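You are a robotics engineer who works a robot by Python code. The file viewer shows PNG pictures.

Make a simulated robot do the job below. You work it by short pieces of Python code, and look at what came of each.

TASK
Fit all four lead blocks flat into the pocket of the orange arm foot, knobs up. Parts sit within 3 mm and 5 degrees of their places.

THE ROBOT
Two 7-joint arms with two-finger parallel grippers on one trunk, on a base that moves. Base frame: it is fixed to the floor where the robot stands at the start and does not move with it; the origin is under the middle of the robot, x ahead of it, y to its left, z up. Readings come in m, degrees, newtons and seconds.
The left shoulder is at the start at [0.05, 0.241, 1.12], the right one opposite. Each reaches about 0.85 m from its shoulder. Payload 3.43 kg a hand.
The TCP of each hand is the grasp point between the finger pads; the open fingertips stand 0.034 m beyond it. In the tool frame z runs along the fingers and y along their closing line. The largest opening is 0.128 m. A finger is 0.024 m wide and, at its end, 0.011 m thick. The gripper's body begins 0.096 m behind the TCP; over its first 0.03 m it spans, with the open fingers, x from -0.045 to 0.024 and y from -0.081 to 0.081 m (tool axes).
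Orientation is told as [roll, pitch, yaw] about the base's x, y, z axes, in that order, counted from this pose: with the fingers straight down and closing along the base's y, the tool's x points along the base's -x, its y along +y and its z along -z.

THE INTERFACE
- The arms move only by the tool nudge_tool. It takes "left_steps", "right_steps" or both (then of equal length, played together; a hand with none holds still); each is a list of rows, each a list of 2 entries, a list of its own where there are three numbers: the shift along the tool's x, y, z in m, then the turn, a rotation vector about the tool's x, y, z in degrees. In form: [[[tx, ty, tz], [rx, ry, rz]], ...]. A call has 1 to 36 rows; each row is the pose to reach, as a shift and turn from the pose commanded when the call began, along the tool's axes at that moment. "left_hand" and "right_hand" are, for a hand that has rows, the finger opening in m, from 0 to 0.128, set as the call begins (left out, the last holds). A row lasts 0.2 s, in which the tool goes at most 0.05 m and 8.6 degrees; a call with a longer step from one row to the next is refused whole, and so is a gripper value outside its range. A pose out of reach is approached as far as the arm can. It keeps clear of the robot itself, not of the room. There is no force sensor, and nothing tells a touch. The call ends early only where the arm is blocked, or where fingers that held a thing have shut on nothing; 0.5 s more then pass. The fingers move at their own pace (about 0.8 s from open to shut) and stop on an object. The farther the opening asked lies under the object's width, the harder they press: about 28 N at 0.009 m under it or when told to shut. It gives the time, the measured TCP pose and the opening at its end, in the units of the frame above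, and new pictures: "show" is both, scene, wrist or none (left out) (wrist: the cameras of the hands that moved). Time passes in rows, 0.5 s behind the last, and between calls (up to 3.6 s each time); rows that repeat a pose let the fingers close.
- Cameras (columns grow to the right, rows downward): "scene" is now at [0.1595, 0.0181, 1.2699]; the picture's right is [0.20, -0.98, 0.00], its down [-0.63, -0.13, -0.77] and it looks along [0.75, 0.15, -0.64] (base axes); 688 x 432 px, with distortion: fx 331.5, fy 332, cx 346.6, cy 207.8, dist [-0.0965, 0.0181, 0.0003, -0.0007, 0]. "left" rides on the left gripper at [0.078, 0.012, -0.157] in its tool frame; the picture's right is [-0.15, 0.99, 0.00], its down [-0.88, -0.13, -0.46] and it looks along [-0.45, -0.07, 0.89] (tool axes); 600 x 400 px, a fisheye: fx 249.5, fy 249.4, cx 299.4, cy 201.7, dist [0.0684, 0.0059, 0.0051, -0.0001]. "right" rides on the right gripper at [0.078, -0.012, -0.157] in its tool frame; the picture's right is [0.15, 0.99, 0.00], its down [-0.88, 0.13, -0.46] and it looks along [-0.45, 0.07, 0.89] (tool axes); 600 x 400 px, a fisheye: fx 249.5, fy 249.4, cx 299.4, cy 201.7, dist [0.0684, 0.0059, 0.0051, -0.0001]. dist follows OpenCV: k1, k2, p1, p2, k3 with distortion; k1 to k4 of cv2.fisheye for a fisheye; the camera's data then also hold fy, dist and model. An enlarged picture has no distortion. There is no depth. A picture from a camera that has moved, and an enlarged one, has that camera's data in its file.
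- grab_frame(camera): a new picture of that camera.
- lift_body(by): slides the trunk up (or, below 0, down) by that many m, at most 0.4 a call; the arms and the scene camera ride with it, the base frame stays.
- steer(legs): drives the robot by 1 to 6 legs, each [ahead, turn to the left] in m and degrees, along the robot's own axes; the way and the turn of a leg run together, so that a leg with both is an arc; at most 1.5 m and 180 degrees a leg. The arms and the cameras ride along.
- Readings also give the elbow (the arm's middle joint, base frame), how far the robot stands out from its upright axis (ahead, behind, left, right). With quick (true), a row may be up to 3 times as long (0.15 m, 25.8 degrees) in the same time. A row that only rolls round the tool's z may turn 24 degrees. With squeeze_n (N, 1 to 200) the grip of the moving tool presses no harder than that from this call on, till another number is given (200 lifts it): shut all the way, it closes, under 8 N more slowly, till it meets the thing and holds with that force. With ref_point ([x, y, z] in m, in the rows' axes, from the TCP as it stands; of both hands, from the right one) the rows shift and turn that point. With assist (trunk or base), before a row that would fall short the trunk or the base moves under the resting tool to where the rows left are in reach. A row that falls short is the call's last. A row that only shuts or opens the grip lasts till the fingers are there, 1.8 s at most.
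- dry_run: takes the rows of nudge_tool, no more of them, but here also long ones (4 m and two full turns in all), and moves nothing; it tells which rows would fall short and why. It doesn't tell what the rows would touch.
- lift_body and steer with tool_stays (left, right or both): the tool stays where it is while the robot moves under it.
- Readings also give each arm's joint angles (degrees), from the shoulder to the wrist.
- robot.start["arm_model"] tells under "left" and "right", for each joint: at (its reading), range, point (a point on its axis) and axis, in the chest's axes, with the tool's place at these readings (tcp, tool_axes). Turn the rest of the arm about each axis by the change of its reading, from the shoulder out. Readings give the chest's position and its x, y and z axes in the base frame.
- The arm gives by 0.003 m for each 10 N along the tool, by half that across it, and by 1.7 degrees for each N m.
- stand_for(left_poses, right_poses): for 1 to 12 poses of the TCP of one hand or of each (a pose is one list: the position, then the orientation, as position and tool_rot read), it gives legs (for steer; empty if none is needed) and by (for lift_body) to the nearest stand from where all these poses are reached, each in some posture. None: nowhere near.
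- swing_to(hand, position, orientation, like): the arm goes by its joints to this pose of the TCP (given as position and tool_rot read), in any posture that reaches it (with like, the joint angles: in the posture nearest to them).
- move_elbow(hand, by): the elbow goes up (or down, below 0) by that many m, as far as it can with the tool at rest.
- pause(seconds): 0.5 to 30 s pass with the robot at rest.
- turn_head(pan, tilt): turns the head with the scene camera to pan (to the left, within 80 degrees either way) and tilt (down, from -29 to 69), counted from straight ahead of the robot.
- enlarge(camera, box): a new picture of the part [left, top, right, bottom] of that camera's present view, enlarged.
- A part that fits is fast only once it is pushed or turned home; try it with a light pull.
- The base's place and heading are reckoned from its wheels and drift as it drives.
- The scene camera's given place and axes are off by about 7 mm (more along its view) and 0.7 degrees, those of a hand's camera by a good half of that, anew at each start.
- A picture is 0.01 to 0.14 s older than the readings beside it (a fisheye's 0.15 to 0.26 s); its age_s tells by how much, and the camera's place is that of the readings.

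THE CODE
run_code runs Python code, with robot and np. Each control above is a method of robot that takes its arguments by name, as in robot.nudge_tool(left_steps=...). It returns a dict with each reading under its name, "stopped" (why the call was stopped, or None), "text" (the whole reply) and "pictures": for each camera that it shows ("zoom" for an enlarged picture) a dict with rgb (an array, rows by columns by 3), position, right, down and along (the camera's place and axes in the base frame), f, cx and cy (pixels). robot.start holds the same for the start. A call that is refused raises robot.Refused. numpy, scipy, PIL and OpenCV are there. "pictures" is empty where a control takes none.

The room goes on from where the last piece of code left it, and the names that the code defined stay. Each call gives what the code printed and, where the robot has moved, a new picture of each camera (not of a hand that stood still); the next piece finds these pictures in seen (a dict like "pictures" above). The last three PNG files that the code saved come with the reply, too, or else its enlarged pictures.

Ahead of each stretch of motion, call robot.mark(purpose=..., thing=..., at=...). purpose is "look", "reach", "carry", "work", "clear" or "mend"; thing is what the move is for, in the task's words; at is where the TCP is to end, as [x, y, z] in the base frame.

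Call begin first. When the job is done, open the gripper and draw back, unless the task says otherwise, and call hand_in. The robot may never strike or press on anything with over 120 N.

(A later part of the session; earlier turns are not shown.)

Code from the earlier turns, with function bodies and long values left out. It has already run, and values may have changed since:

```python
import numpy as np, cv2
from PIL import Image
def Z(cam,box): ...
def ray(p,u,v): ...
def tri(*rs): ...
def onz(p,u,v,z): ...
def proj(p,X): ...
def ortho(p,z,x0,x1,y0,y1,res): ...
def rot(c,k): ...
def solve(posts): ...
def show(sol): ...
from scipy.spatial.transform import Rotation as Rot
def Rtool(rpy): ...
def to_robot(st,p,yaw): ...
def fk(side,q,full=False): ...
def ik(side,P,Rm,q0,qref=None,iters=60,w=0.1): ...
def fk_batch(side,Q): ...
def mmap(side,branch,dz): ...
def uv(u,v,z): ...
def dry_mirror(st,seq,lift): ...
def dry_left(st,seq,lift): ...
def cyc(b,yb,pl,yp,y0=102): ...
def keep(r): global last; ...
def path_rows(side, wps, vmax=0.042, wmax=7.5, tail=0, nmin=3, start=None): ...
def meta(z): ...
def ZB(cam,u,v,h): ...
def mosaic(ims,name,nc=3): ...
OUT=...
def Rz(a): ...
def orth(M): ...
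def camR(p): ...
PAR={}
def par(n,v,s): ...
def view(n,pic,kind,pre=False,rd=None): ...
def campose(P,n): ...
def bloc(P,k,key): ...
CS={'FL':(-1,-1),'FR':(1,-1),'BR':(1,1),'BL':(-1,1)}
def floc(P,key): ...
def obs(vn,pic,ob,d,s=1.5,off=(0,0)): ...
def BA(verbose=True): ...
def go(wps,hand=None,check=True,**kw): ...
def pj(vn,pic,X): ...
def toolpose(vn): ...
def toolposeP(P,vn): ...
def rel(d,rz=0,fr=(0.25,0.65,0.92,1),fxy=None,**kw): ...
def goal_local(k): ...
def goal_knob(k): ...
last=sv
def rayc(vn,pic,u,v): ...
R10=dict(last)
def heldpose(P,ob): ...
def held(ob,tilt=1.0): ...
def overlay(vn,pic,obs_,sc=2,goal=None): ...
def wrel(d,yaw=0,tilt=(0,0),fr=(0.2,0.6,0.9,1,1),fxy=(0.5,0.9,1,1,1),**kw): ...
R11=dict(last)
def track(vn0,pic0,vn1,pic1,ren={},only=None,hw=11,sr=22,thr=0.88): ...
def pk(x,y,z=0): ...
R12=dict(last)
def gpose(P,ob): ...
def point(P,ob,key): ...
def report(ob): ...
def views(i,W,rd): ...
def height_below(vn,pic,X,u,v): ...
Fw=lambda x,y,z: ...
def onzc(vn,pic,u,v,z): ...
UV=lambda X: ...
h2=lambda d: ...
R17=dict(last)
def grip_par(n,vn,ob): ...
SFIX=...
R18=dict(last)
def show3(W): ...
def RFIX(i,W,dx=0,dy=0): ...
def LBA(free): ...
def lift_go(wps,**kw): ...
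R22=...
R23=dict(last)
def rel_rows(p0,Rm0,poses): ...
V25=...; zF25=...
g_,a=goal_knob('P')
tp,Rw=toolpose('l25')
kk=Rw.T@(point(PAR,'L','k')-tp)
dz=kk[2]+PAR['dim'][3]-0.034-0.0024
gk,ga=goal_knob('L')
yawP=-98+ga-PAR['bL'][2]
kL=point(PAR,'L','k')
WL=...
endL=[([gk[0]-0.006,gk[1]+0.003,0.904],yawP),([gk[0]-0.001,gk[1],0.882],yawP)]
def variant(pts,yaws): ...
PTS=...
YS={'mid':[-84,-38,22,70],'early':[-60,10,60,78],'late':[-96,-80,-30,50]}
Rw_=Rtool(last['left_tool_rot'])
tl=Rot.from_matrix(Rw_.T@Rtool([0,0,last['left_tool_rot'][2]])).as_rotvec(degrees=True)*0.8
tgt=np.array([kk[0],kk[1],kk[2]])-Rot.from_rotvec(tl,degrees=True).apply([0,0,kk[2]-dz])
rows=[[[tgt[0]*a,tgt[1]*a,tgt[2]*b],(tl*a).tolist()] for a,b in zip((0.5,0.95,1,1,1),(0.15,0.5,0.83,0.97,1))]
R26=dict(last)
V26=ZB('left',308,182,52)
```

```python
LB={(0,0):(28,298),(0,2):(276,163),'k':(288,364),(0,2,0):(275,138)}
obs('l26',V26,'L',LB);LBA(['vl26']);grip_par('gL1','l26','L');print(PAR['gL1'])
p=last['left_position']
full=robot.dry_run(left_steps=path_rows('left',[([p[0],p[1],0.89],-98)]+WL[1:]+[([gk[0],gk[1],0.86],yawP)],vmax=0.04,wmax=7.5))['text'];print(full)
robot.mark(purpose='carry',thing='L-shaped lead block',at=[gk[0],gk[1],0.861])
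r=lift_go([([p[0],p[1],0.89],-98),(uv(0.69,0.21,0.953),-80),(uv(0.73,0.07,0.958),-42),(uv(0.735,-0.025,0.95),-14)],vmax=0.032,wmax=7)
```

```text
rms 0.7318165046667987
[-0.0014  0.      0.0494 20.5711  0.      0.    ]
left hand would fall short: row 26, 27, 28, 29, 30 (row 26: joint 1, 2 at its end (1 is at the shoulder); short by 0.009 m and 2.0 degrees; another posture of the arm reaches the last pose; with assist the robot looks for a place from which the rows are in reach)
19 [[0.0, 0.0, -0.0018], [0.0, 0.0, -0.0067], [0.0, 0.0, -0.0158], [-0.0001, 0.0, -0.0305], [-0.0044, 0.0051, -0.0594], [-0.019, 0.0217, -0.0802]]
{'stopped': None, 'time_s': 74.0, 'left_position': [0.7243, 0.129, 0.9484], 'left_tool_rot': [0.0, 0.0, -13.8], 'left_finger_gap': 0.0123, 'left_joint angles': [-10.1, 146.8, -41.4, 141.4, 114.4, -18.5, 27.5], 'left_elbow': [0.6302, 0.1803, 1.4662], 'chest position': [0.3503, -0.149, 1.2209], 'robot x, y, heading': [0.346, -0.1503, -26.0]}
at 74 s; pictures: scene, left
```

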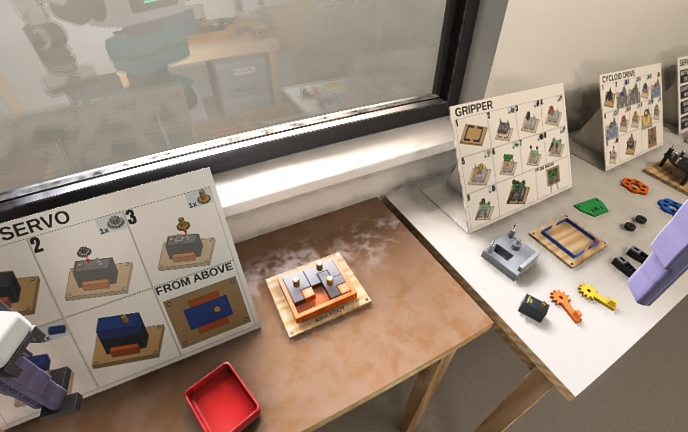

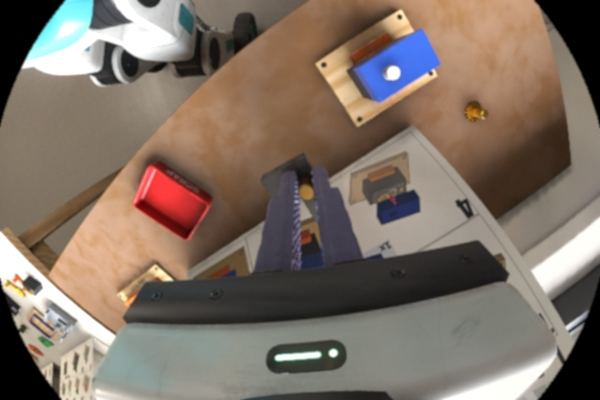

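```python
r=keep(robot.move_elbow(hand='left',by=-0.24));print(r['text'].split('\n')[-2:])
V27=ZB('left',308,182,52);mosaic([V26['rgb'],V27['rgb']],'a.png',2)
yawP=ga-PAR['gL1'][3];print(yawP)
WL2=[(uv(0.738,-0.16,0.94),26),(uv(0.755,-0.34,0.922),72),([gk[0]-0.005,gk[1]+0.002,0.903],yawP),([gk[0]-0.0005,gk[1]-0.001,0.882],yawP)]
print(robot.dry_run(left_steps=path_rows('left',WL2+[([gk[0],gk[1],0.86],yawP)],vmax=0.032,wmax=7))['text'])
```

```text
{'stopped': None, 'time_s': 76.8, 'left_position': [0.7243, 0.1291, 0.9482], 'left_tool_rot': [0.0, 0.0, -13.9], 'left_finger_gap': 0.0123, 'left_joint angles': [84.7, 114.3, -95.6, 141.3, 83.0, -81.8, 39.6], 'left_elbow': [0.5301, 0.3504, 1.2292], 'chest position': [0.3497, -0.1483, 1.2216], 'robot x, y, heading': [0.346, -0.1503, -26.0]}
['chest axes: [[0.8981, -0.4398, -0.0001], [0.4398, 0.8981, -0.0003], [0.0002, 0.0002, 1.0]]', 'head pan, tilt: [11.4, 40.0]']
82.04448288558288
every row is in reach
at 77 s; pictures: scene, a.png
```

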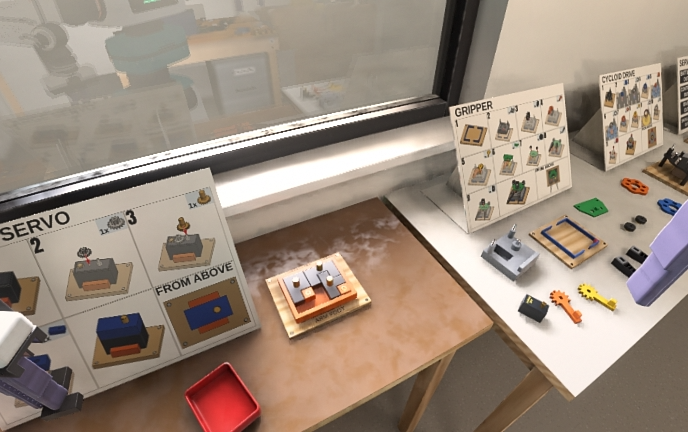

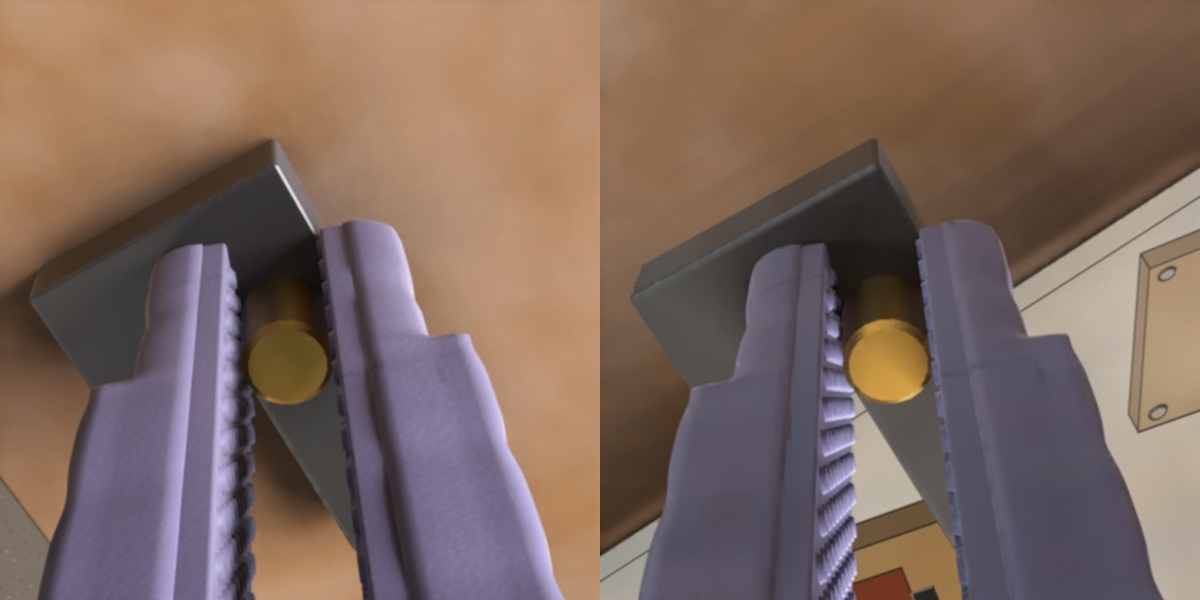

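```python
r=go(WL2,vmax=0.032,wmax=7,tail=1)
def shots():
    return dict(A=ZB('left',265,185,92),B=ZB('left',308,182,52),S=Z('scene',[258,248,378,340]),Sb=Z('scene',[278,262,362,325]),R=ZB('right',445,212,28))
R28=dict(last);W28=shots();views(28,W28,R28);show3(W28)
```

```text
19 rows
{'stopped': None, 'time_s': 80.8, 'left_position': [0.8547, -0.2521, 0.8806], 'left_tool_rot': [0.0, -0.1, 81.7], 'left_finger_gap': 0.0123, 'left_joint angles': [80.1, 28.4, -94.6, 85.9, 81.8, -80.3, 166.4], 'left_elbow': [0.8075, 0.0385, 1.1692], 'chest position': [0.3497, -0.1504, 1.2199], 'robot x, y, heading': [0.346, -0.1503, -26.0]}
at 81 s; pictures: scene, left, a.png, b.png, c.png
```

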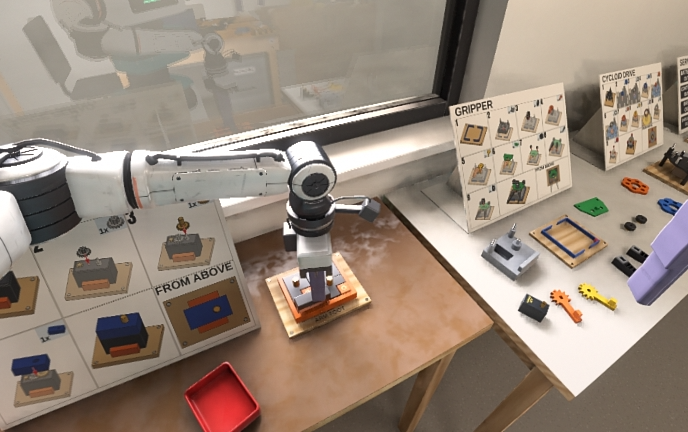

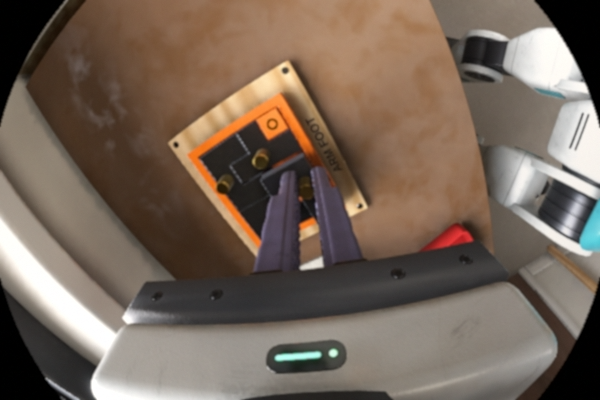

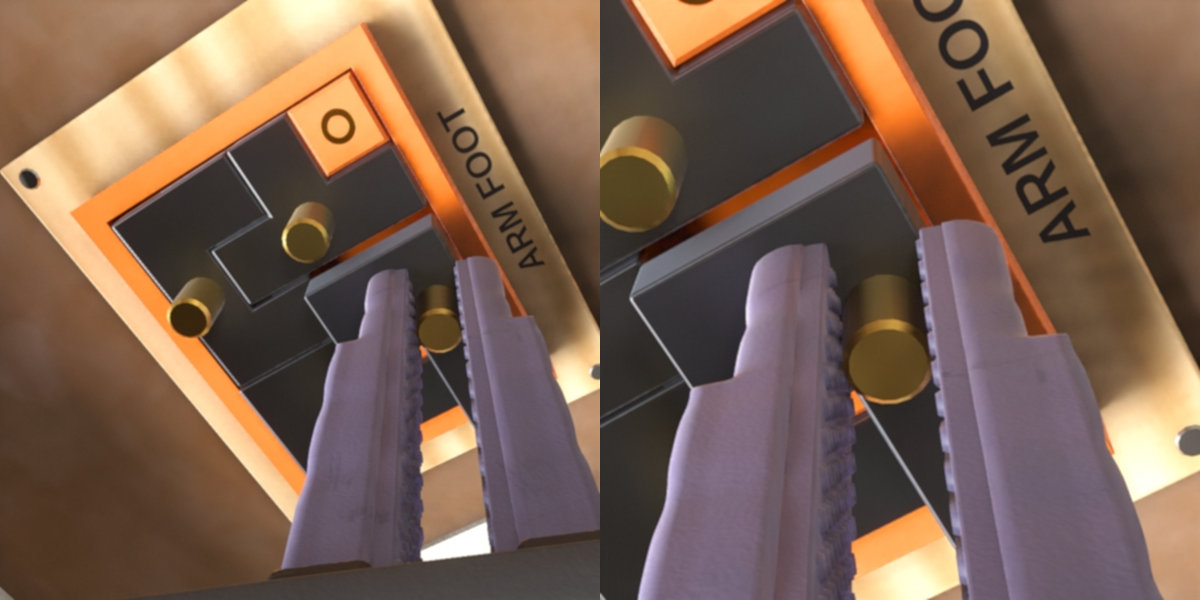

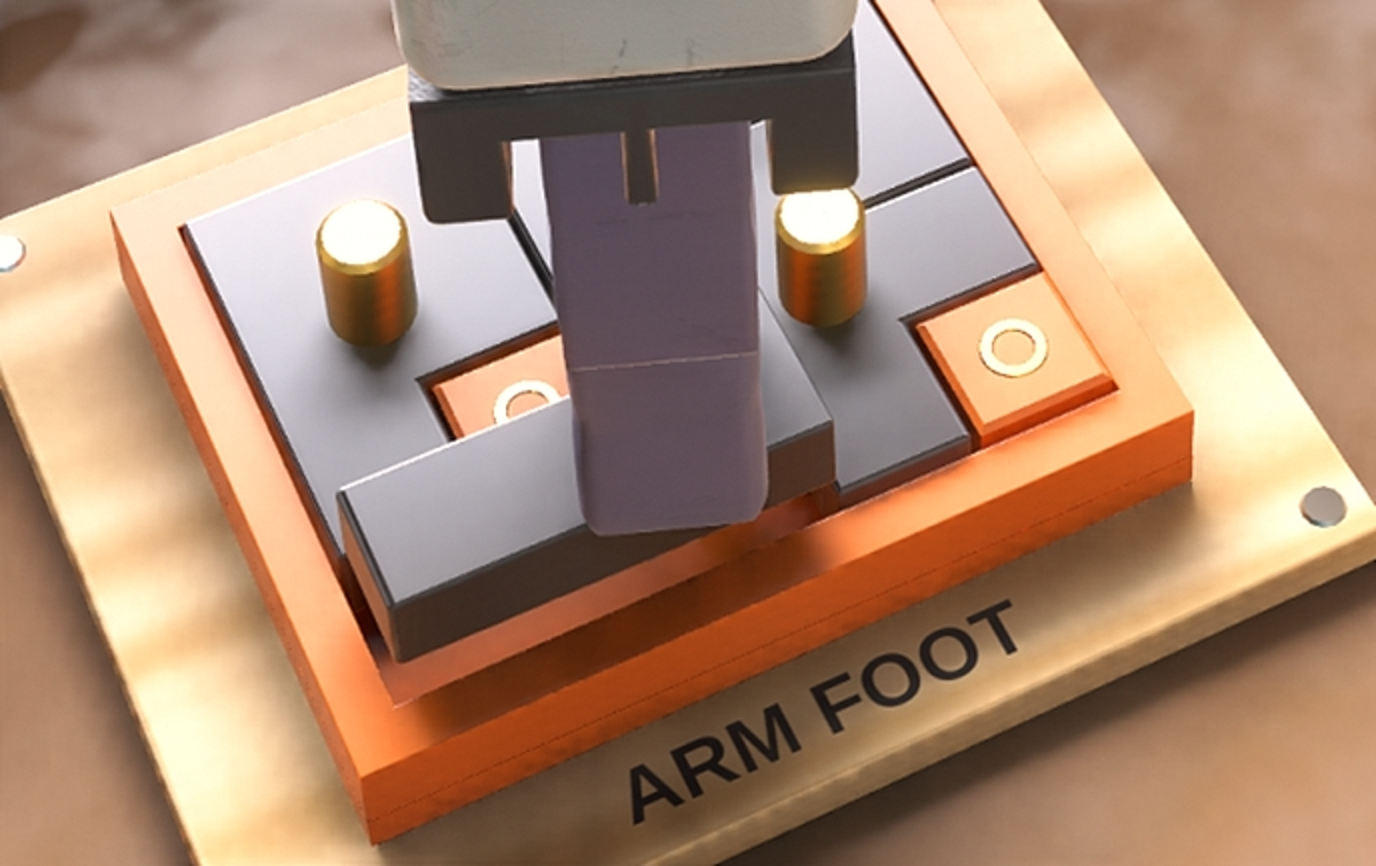

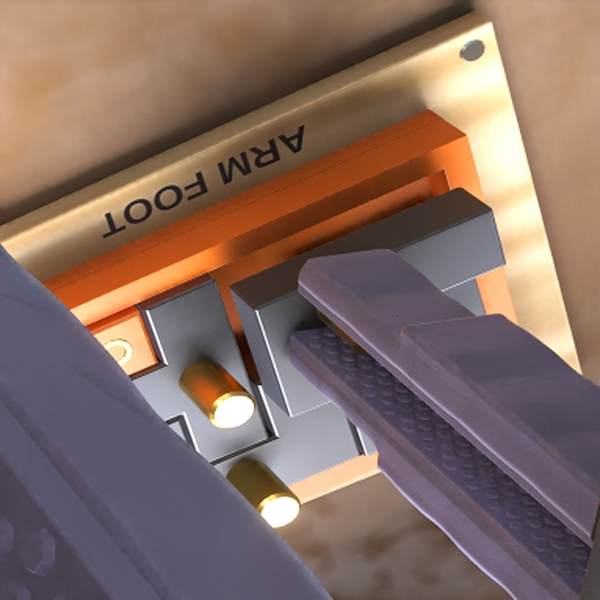

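```python
g_='gL1@l28'
obs('l28',W28['A'],'F',{'oBR':(69,212),'iBR':(108,224),'iFR':(351,68),'p2':(338,126)},1);obs('l28',W28['A'],'free',{'FBR':(30,179)},1)
obs('l28',W28['A'],'hT',{(2,1):(271,217),(3,1):(213,252),(3,2):(252,305),(0,2):(428,207),'k':(305,241)},1)
obs('l28',W28['A'],'hU',{'k':(189,318),(3,2):(111,228),(0,2):(241,389)},1)
obs('l28',W28['B'],'F',{'oFL':(1115,453)},2.5,off=(600,0));obs('l28',W28['B'],'free',{'FFL':(1191,440)},off=(600,0));obs('l28',W28['B'],'hT',{(0,2):(866,122),(1,1):(674,79)},off=(600,0))
LB={(0,0):(29,298),(0,2):(276,163),'k':(288,363),(0,2,0):(274,137),(0,0,0):(39,266)}
obs('l28',W28['B'],g_,LB)
SF2=h2({'iBL':(178,229),'iFR':(1118,388),'iFL':(393,706),'oFR':(1194,410),'oBL':(110,212),'oFL':(363,778),'p2':(1013,347),'qFR':(1191,480),'qFL':(374,848)})
obs('s28',W28['Sb'],'F',SF2,1);obs('s28',W28['Sb'],'free',h2({'FFR':(1323,506)}),1)
obs('s28',W28['Sb'],g_,h2({(3,1):(337,490),(3,2):(392,607),(0,2):(834,421),(3,2,0):(400,665),(0,2,0):(836,480)}),1)
obs('r28',W28['R'],'F',{'oFL':(468,134),'iFL':(443,169),'qFL':(429,108)});obs('r28',W28['R'],'free',{'FFL':(472,50)})
obs('r28',W28['R'],'hT',{(0,1):(146,309),(0,2):(214,278),(3,2):(268,438),(1,1):(167,365),'k':(233,411)});obs('r28',W28['R'],'hU',{'k':(280,511)})
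obs('r28',W28['R'],g_,{(0,2):(254,310),(0,0):(289,417),(3,2):(493,208),(3,1):(506,265),(3,2,0):(459,186),(0,2,0):(229,286)})
BA(False);print(PAR['gL1'],PAR['Fd'],PAR['dim']*1000);report('hT');report('hU');report('hP');d,dy=report(g_)
def inpocket(X): F=PAR['F'];return ((np.atleast_2d(X)-[F[0],F[1],F[3]])@Rz(F[2]))*1000
for ob in ('hT','hU','hP',g_): print(ob,[(key,inpocket(point(PAR,ob,key+((0,) if ob[0]=='g' else ())))[0].round(2).tolist()) for key in OUT[ob[1]]])
def overlay(vn,pic,obs_,sc=2):
    im=cv2.resize(np.ascontiguousarray(pic['rgb']),None,fx=sc,fy=sc,interpolation=cv2.INTER_CUBIC)
    def poly(X,col):
        u=((pj(vn,pic,np.array(X))+0.5)*sc-0.5)*16;cv2.polylines(im,[u.round().astype(np.int32)],True,col,1,cv2.LINE_AA,4)
    for s in 'io': poly([point(PAR,'F',s+c_) for c_ in CS],(0,0,255))
    for ob in obs_: poly([point(PAR,ob,key) for key in OUT[ob[1]]],(0,255,0) if ob[0]=='g' else (0,255,255))
    return im
Image.fromarray(overlay('l28',W28['B'],[g_,'hT','hU','hP'])).save('a.png')
```

```text
rms 0.6889505461071586
  out l10 F iFL [1.3966 2.594 ]
  out l17 F oBR [-2.9427  2.4901]
  out l17 hT (1, 1) [-0.4938  2.6211]
  out l17 hT (0, 1) [3.0134 0.0416]
[-0.0011  0.      0.0489 20.5312 -0.0335 -0.1387] [0.1103 0.0885 0.008  0.0108 0.0033 0.0171] [22.0037  0.8342 13.4261 18.0261]
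hT to go: world [ 0.3254 -0.0667 -0.3522] pocket [ 0.1362  0.303  -0.3522] yaw 0.09 z axis [0.0135 0.0015] above rim -10.49
hU to go: world [ 1.055  -0.3728 -0.5428] pocket [ 0.5945  0.948  -0.5428] yaw -0.74 z axis [-0.0012 -0.0078] above rim -10.3
hP to go: world [-0.0809 -0.1664 -0.26  ] pocket [ 0.1447 -0.1153 -0.26  ] yaw -0.57 z axis [0.008  0.0034] above rim -10.58
gL1@l28 to go: world [  0.9786   0.6643 -19.7616] pocket [ -0.4343   1.1002 -19.7616] yaw 0.3 z axis [-0.195  -0.1226] above rim 8.92
hT [((1, 0), [54.02, -21.51, 2.94]), ((2, 0), [54.05, -1.18, 2.93]), ((2, 1), [32.05, -1.15, 2.93]), ((3, 1), [32.08, 20.86, 2.93]), ((3, 2), [11.75, 20.89, 2.93]), ((0, 2), [11.65, -43.45, 2.94]), ((0, 1), [31.99, -43.49, 2.94]), ((1, 1), [32.02, -21.48, 2.94])]
hU [((0, 0), [-10.34, -0.53, 3.13]), ((1, 0), [9.99, -0.27, 3.13]), ((1, 1), [9.71, 21.74, 3.13]), ((2, 1), [33.38, 22.04, 3.13]), ((2, 0), [33.66, 0.04, 3.12]), ((3, 0), [53.99, 0.3, 3.12]), ((3, 2), [53.45, 42.64, 3.12]), ((0, 2), [-10.89, 41.81, 3.13])]
hP [((1, 0), [-11.84, 1.18, 2.85]), ((3, 0), [-12.25, 43.52, 2.84]), ((3, 2), [-54.59, 43.1, 2.84]), ((0, 2), [-53.96, -21.24, 2.85]), ((0, 1), [-33.62, -21.04, 2.85]), ((1, 1), [-33.84, 0.96, 2.85])]
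gL1@l28 [((0, 0), [10.77, -2.05, 9.01]), ((1, 0), [-9.56, -1.94, 9.04]), ((1, 1), [-9.68, -23.94, 8.96]), ((3, 1), [-53.69, -23.71, 9.02]), ((3, 2), [-53.79, -44.05, 8.94]), ((0, 2), [10.55, -44.39, 8.85])]
at 81 s; pictures: a.png
```

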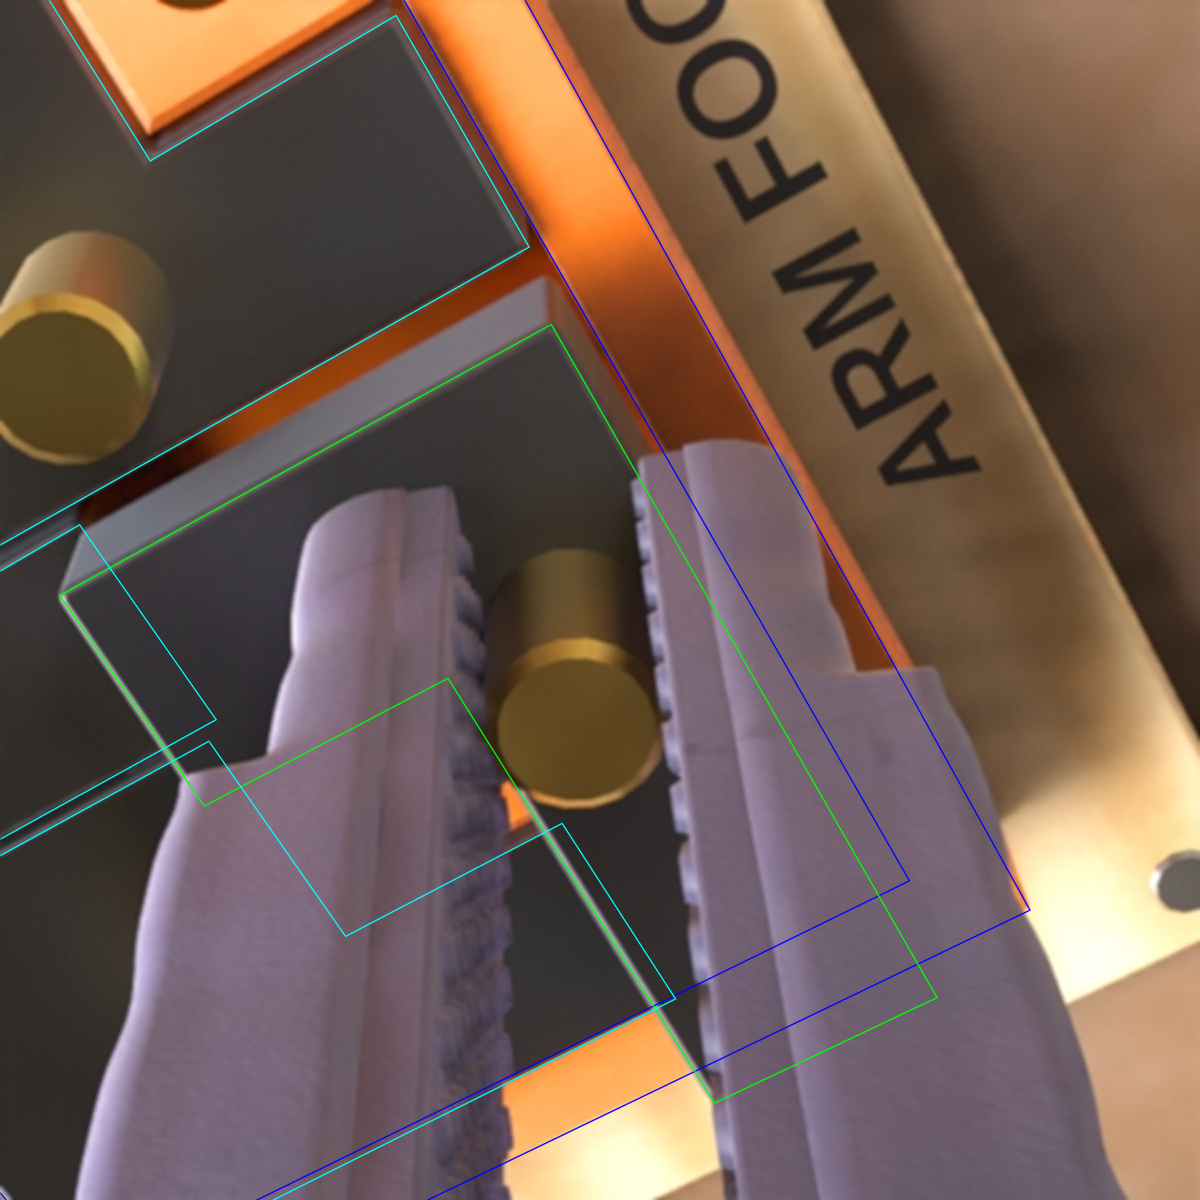

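```python
wrel(pk(-0.3,0.8,-5.2),0.2,fr=(0.3,0.8,1,1),fxy=(0.6,1,1,1))
R29=dict(last);W29=shots();views(29,W29,R29);show3(W29)
```

```text
{'stopped': None, 'time_s': 81.7, 'left_position': [0.8556, -0.2514, 0.8765], 'left_tool_rot': [0.0, -0.1, 82.2], 'left_finger_gap': 0.0123, 'left_joint angles': [79.7, 28.3, -94.6, 85.5, 81.5, -79.9, 166.7], 'left_elbow': [0.8069, 0.0409, 1.1682], 'chest position': [0.3497, -0.1503, 1.2199], 'robot x, y, heading': [0.346, -0.1503, -26.0]}
at 82 s; pictures: scene, left, a.png, b.png, c.png
```

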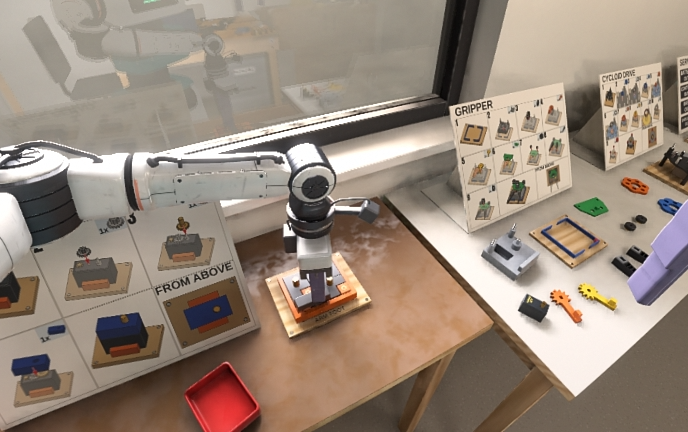

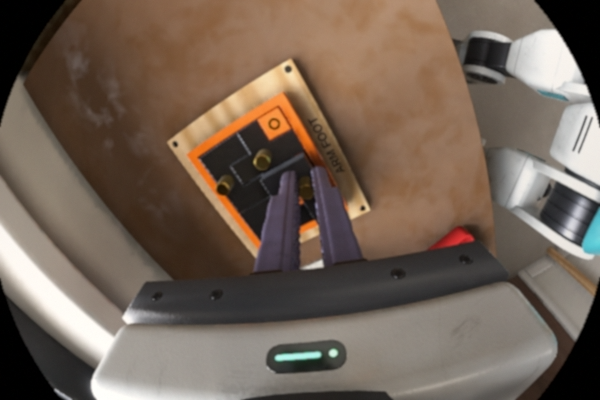

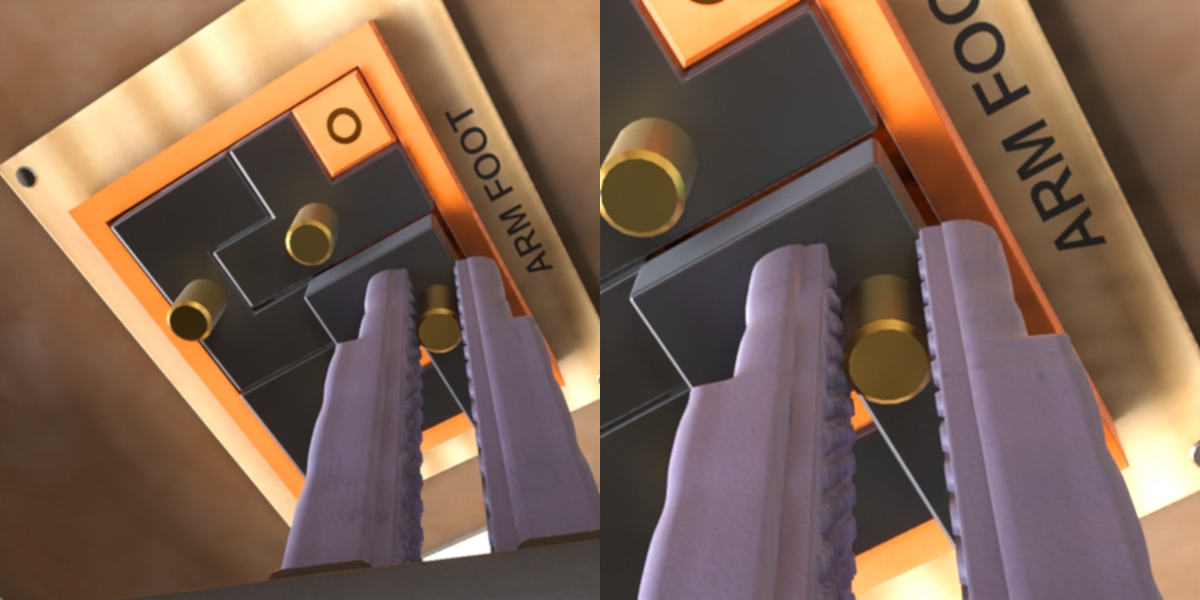

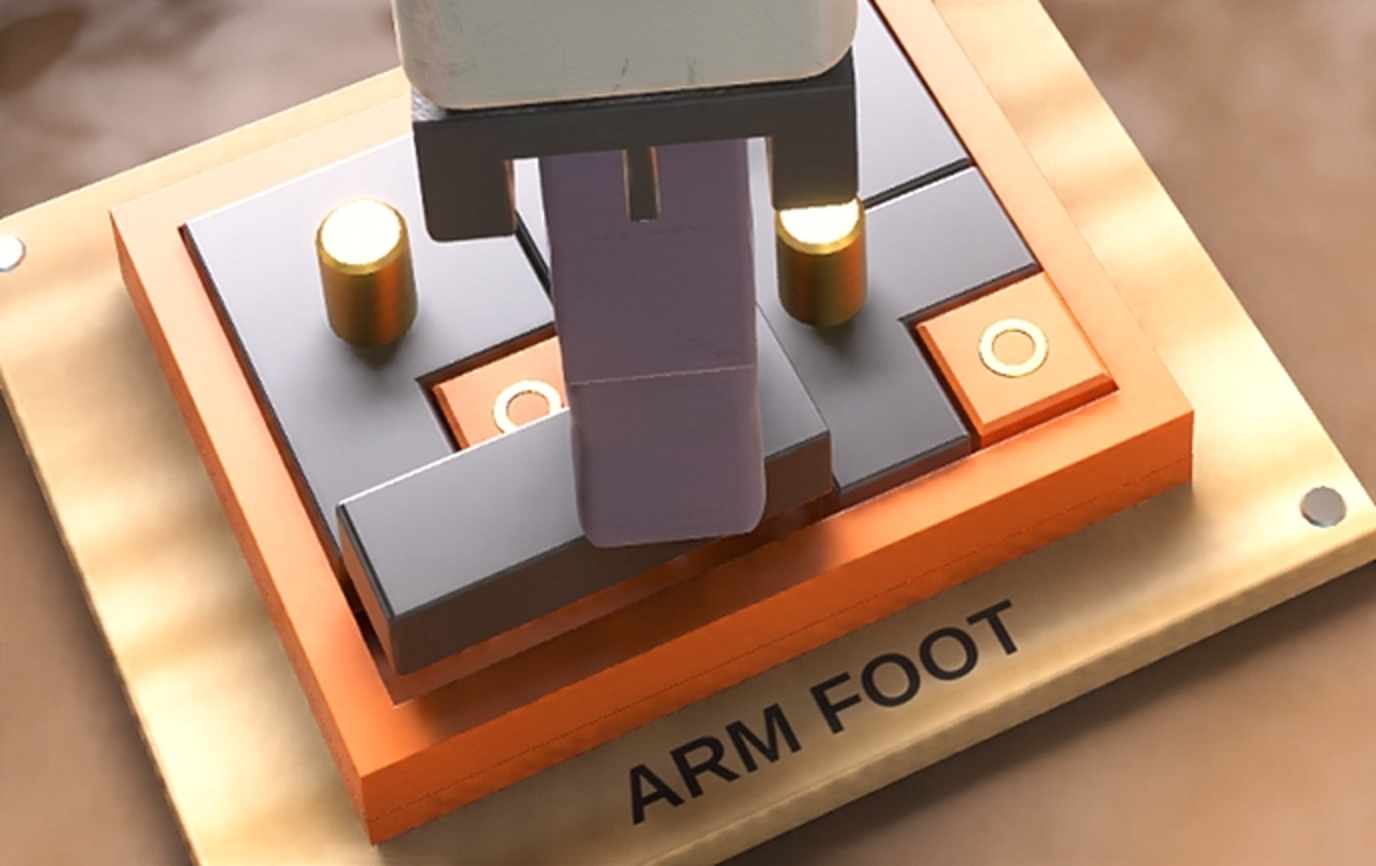

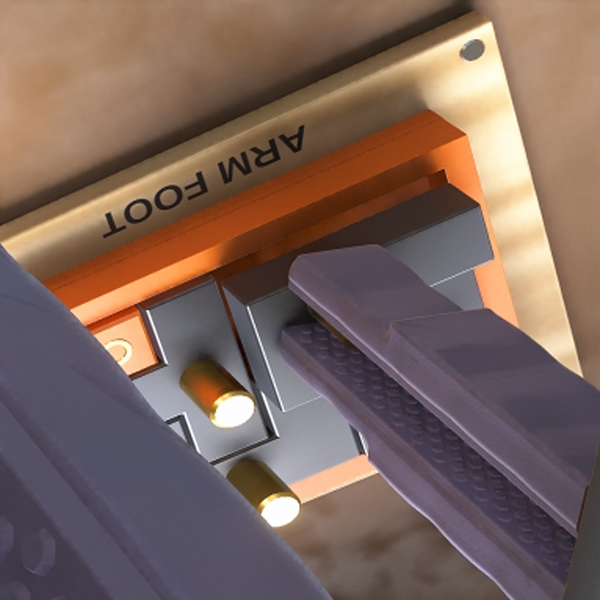

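```python
g_='gL1@l29'
obs('l29',W29['A'],'F',{'oBR':(67,211),'iBR':(106,224),'iFR':(357,65),'p2':(344,125),'oFL':(566,384)},1);obs('l29',W29['A'],'free',{'FBR':(26,177)},1)
obs('l29',W29['A'],'hT',{(2,1):(274,218),(3,1):(215,254),(3,2):(255,309),(0,2):(436,209),'k':(309,244)},1)
obs('l29',W29['A'],'hU',{'k':(190,322),(3,2):(110,228),(0,2):(243,394)},1)
obs('l29',W29['B'],'F',{'oFL':(1130,465)},2,off=(600,0));obs('l29',W29['B'],'hT',{(0,2):(879,125),(1,1):(684,80)},off=(600,0))
obs('l29',W29['B'],g_,LB)
obs('s29',W29['Sb'],'F',SF2,1);obs('s29',W29['Sb'],'free',h2({'FFR':(1323,506)}),1)
obs('s29',W29['Sb'],g_,h2({(3,1):(336,504),(3,2):(391,620),(0,2):(830,433),(3,2,0):(399,678)}),1)
obs('r29',W29['R'],'F',{'oFL':(468,134),'iFL':(443,169),'qFL':(429,108)});obs('r29',W29['R'],'free',{'FFL':(472,50)})
obs('r29',W29['R'],'hT',{(0,1):(146,309),(0,2):(214,278),(3,2):(268,438),(1,1):(167,365),'k':(233,411)});obs('r29',W29['R'],'hU',{'k':(280,511)})
obs('r29',W29['R'],g_,{(0,2):(245,305),(0,0):(281,412),(3,2):(481,205),(3,1):(494,261),(3,2,0):(447,182)})
LBA(['vl29','vs29','vr29']);d,dy=report(g_)
print([(key,inpocket(point(PAR,g_,key+(0,)))[0].round(2).tolist()) for key in OUT['L']])
```

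```text
rms 0.7696326914438634
gL1@l29 to go: world [ -1.2039   0.256  -14.0861] pocket [ -0.5131  -1.1188 -14.0861] yaw -0.01 z axis [-0.1401 -0.1432] above rim 3.24
[((0, 0), [10.67, 0.29, 3.3]), ((1, 0), [-9.66, 0.28, 3.34]), ((1, 1), [-9.66, -21.72, 3.27]), ((3, 1), [-53.66, -21.73, 3.36]), ((3, 2), [-53.66, -42.07, 3.3]), ((0, 2), [10.68, -42.05, 3.17])]
at 82 s; pictures: none, as the robot has not moved
```

```python
def fkw(rd):
    P,Rm=fk('left',rd['left_joint angles']);A=np.array(rd['chest axes']).T;return np.array(rd['chest position'])+A@(P+Rm@[0,0,0.049])
for a,b,ga_,gb,cmd in ((R10,R11,'gT1@l10','gT1@l11',(1.46,1.1,-10.2)),(R11,R12,'gT1@l11','gT1@l12',(-1,0,-11.3)),(R17,R18,'gU1@l17','gU1@l18',(-1.38,-2.8,-9.8)),(R22,R23,'gP1@l22','gP1@l23',(-.15,0,-8.8)),(R28,R29,'gL1@l28','gL1@l29',(-.3,.8,-5.2))):
    print('cmd',cmd,'seen',(inpocket(gpose(PAR,gb)[0])-inpocket(gpose(PAR,ga_)[0]))[0].round(2),'fk',(inpocket(fkw(b))-inpocket(fkw(a)))[0].round(2),'read',(inpocket(b['left_position'])-inpocket(a['left_position']))[0].round(2),np.array(b['left_joint angles'])-a['left_joint angles'])
    print('   seen-fk',(inpocket(gpose(PAR,ga_)[0])-inpocket(fkw(a)))[0].round(2),(inpocket(gpose(PAR,gb)[0])-inpocket(fkw(b)))[0].round(2))
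Image.fromarray(overlay('l29',W29['B'],[g_,'hT','hU','hP'])).save('a.png')
```

```text
cmd (1.46, 1.1, -10.2) seen [  2.03   1.46 -11.67] fk [ 2.07  0.28 -9.92] read [  1.88   0.6  -10.8 ] [-0.3 -0.5 -1.4 -1.2  0.1  1.8  0.2]
   seen-fk [-0.78  0.17  1.06] [-0.81  1.34 -0.7 ]
cmd (-1, 0, -11.3) seen [ -1.24   0.1  -10.87] fk [ -1.33   1.02 -10.38] read [-1.4 -0.3 -8.5] [-1.  -0.1 -0.2 -0.8 -0.6  1.  -0.5]
   seen-fk [-0.81  1.34 -0.7 ] [-0.73  0.42 -1.18]
cmd (-1.38, -2.8, -9.8) seen [-1.84 -2.8  -9.4 ] fk [-1.46 -2.65 -8.53] read [-3.18 -2.77 -8.8 ] [-0.9  0.2 -0.2  0.5 -0.5  0.8  0.3]
   seen-fk [-0.35  0.2   0.76] [-0.73  0.05 -0.11]
cmd (-0.15, 0, -8.8) seen [-0.03  0.28 -8.81] fk [-0.96 -0.1  -8.38] read [-1.36  1.23 -6.2 ] [-0.8 -0.2 -0.2 -0.6 -0.5  0.7  0.2]
   seen-fk [-0.96 -0.15 -0.47] [-0.02  0.23 -0.89]
cmd (-0.3, 0.8, -5.2) seen [ 0.08  2.22 -5.68] fk [ 0.79  0.84 -3.39] read [-0.49  1.03 -4.1 ] [-0.4 -0.1  0.  -0.4 -0.3  0.4  0.3]
   seen-fk [-1.19  1.02  0.71] [-1.91  2.4  -1.58]
at 82 s; pictures: a.png
```

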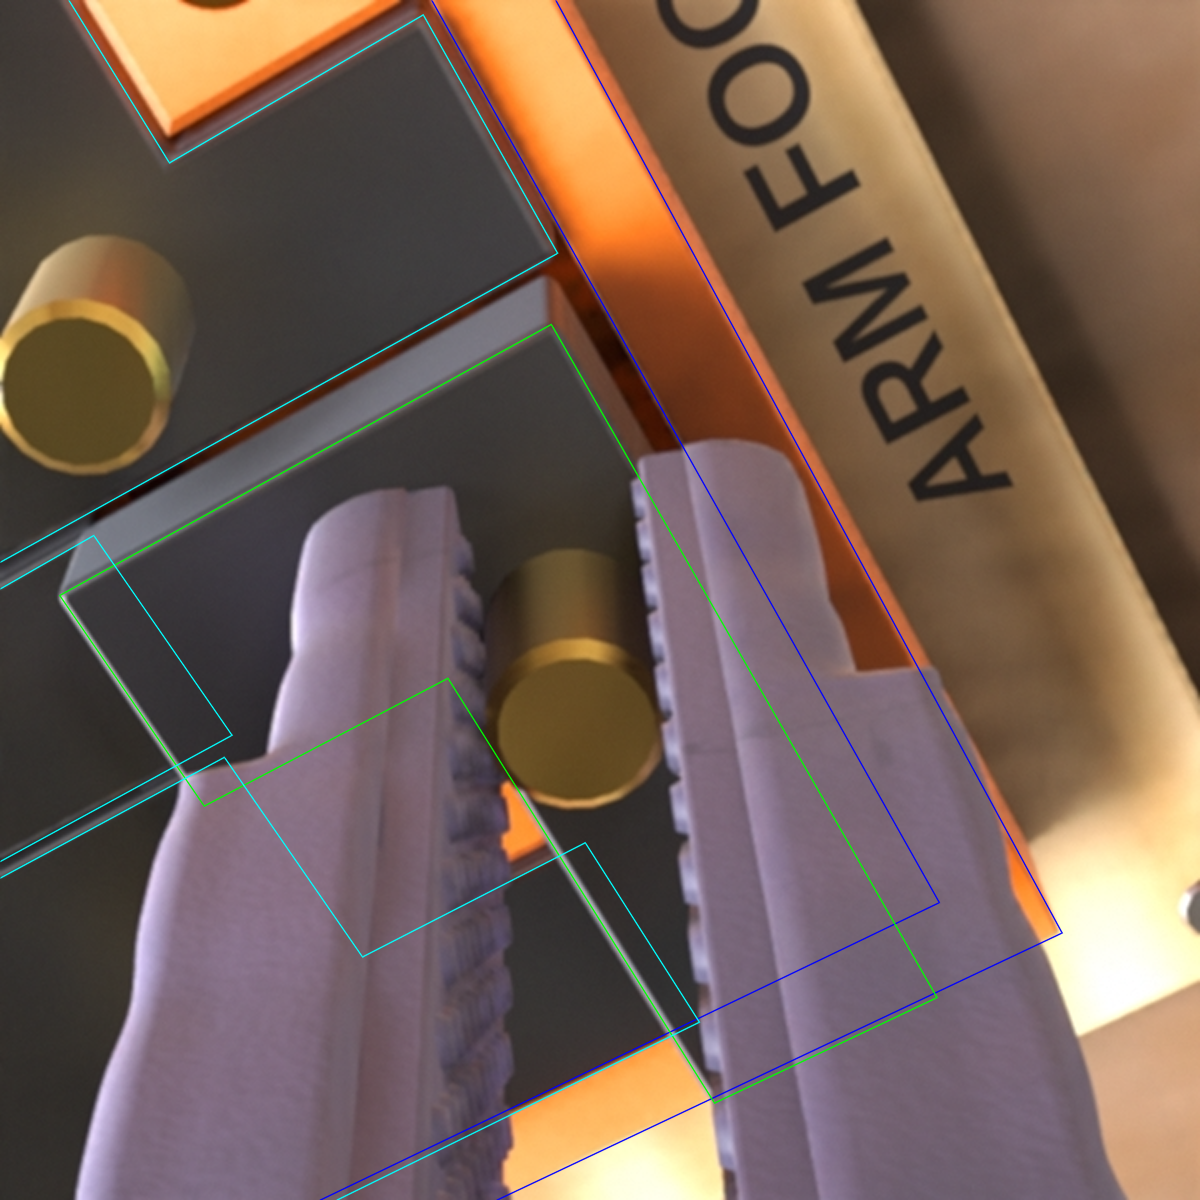

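```python
wrel(pk(-0.5,-1.4,-1.9),0,fr=(0,0.2,0.8,1),fxy=(0.8,1,1,1))
R30=dict(last);W30=shots();views(30,W30,R30);show3(W30)
```

```text
{'stopped': None, 'time_s': 82.7, 'left_position': [0.853, -0.2502, 0.874], 'left_tool_rot': [0.0, -0.1, 82.2], 'left_finger_gap': 0.0123, 'left_joint angles': [79.4, 28.4, -94.7, 85.8, 81.3, -79.8, 166.9], 'left_elbow': [0.805, 0.04, 1.1659], 'chest position': [0.3498, -0.1503, 1.2199], 'robot x, y, heading': [0.346, -0.1503, -26.0]}
at 83 s; pictures: scene, a.png, b.png, c.png
```

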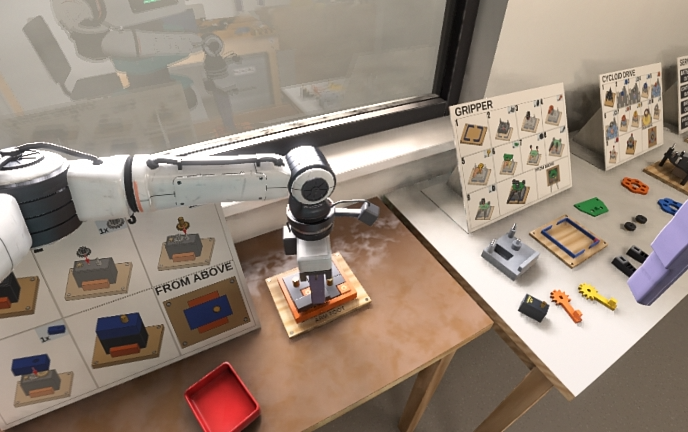

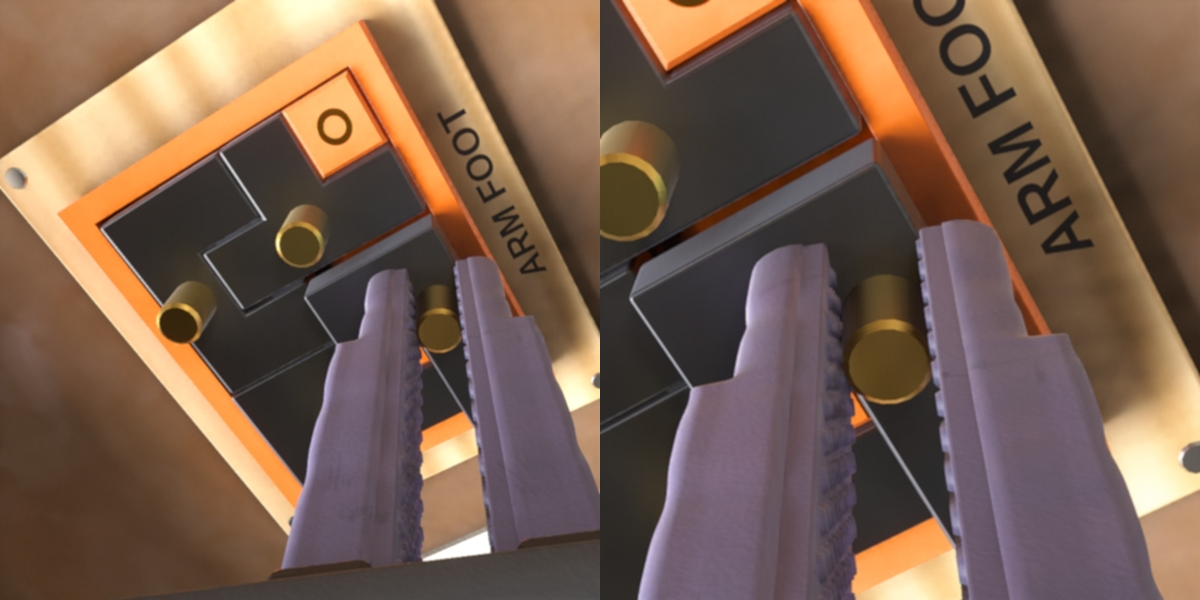

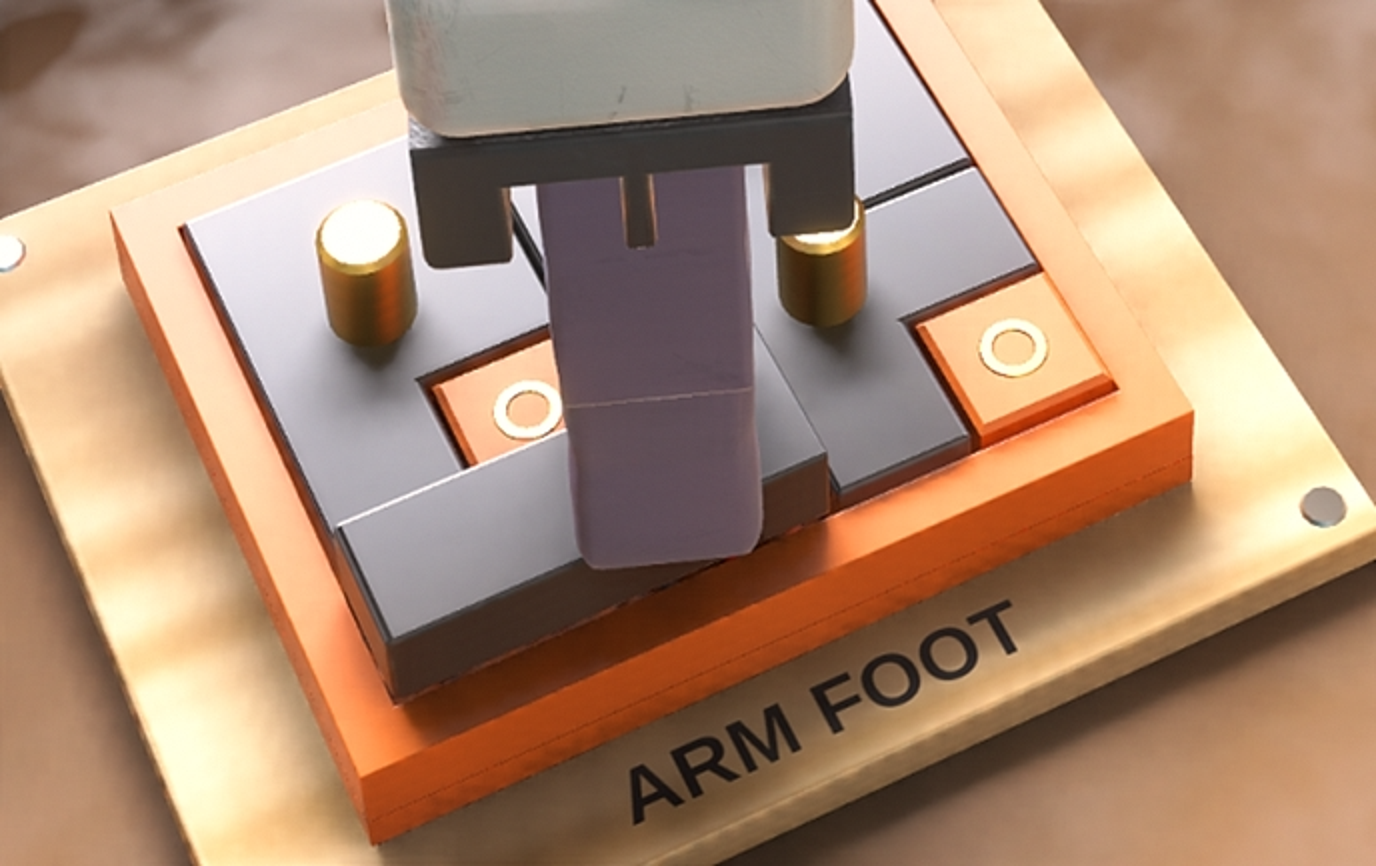

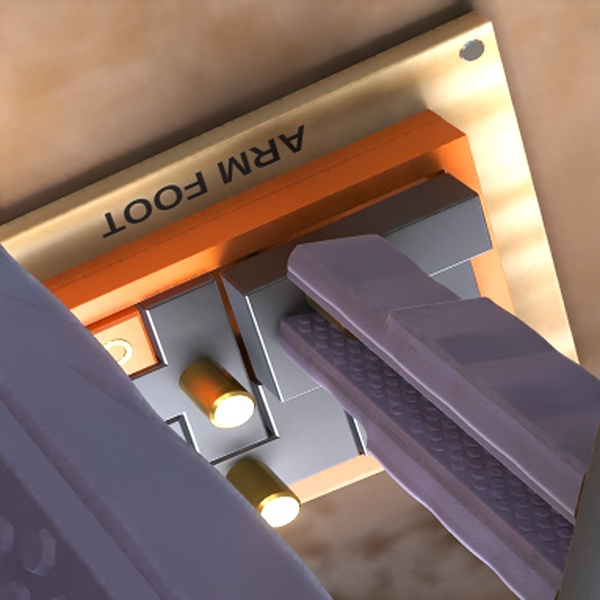

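```python
g_='gL1@l30'
obs('l30',W30['A'],'F',{'oBR':(57,213),'iBR':(96,226),'iFR':(348,66),'p2':(334,127)},1);obs('l30',W30['A'],'free',{'FBR':(16,179)},1)
obs('l30',W30['A'],'hT',{(2,1):(265,220),(3,1):(205,256),(3,2):(246,311),(0,2):(427,210),'k':(300,246)},1)
obs('l30',W30['A'],'hU',{'k':(179,325),(3,2):(100,230),(0,2):(234,396)},1)
obs('l30',W30['B'],'hT',{(0,2):(864,129),(1,1):(667,83)},off=(600,0));obs('l30',W30['B'],'free',{'FFL':(1195,457)},2,off=(600,0))
obs('l30',W30['B'],g_,LB)
obs('s30',W30['Sb'],'F',SF2,1);obs('s30',W30['Sb'],'free',h2({'FFR':(1323,506)}),1)
obs('s30',W30['Sb'],g_,h2({(3,1):(334,526),(3,2):(389,643),(0,2):(827,454),(3,2,0):(396,700)}),1)
obs('r30',W30['R'],'F',{'oFL':(467.5,134),'iFL':(442.5,169),'qFL':(428.5,108)});obs('r30',W30['R'],'free',{'FFL':(471.5,50)})
obs('r30',W30['R'],'hT',{(0,1):(146,309),(0,2):(214,278),(3,2):(268,438),(1,1):(167,365),'k':(233,411)});obs('r30',W30['R'],'hU',{'k':(280,511)})
obs('r30',W30['R'],g_,{(0,2):(244,294),(0,0):(279,403),(3,2):(479,195),(3,1):(493,250),(3,2,0):(445,172)})
LBA(['vl30','vs30','vr30']);d,dy=report(g_)
print([(key,inpocket(point(PAR,g_,key+(0,)))[0].round(2).tolist()) for key in OUT['L']])
zc=ZB('left',305,155,22);zs=Z('scene',[292,298,328,321]);Image.fromarray(zc['rgb']).save('a.png');Image.fromarray(zs['rgb']).save('b.png')
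```

```text
rms 0.6884158130829608
gL1@l30 to go: world [  1.1398  -0.3438 -12.4617] pocket [  0.5848   1.0371 -12.4617] yaw -0.07 z axis [-0.1155 -0.1895] above rim 1.62
[((0, 0), [9.54, -1.85, 1.65]), ((1, 0), [-10.79, -1.87, 1.7]), ((1, 1), [-10.76, -23.87, 1.64]), ((3, 1), [-54.77, -23.93, 1.77]), ((3, 2), [-54.75, -44.26, 1.71]), ((0, 2), [9.6, -44.18, 1.53])]
at 83 s; pictures: a.png, b.png
```

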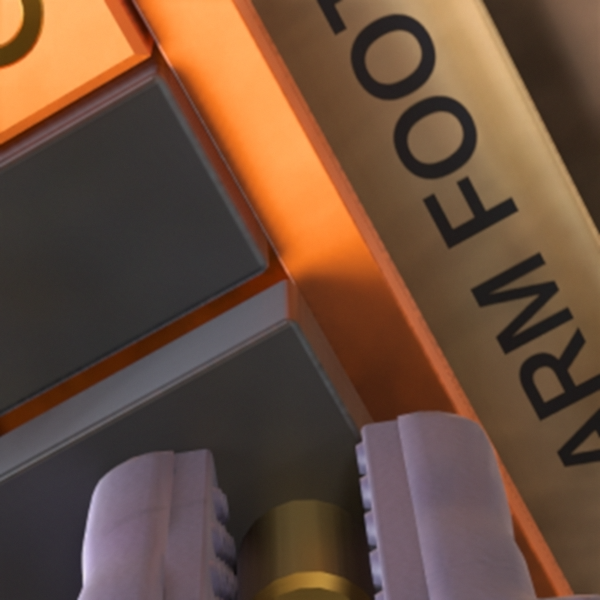

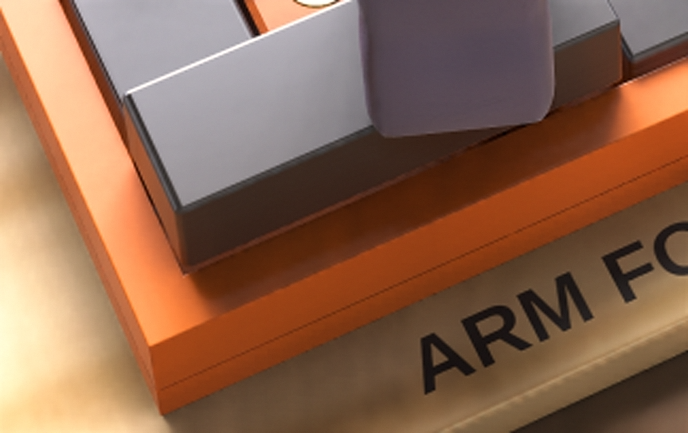

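```python
wrel(pk(0.3,0.6,-5.5),0,fr=(0.08,0.35,0.75,1),fxy=(0.8,1,1,1))
R31=dict(last);W31=shots();views(31,W31,R31);show3(W31)
```

```text
{'stopped': None, 'time_s': 83.9, 'left_position': [0.8552, -0.2514, 0.8676], 'left_tool_rot': [0.0, -0.1, 82.2], 'left_finger_gap': 0.0123, 'left_joint angles': [78.8, 28.2, -94.9, 85.2, 80.9, -79.3, 166.6], 'left_elbow': [0.8082, 0.0387, 1.1632], 'chest position': [0.3498, -0.1503, 1.2199], 'robot x, y, heading': [0.346, -0.1503, -26.0]}
at 84 s; pictures: scene, left, a.png, b.png, c.png
```

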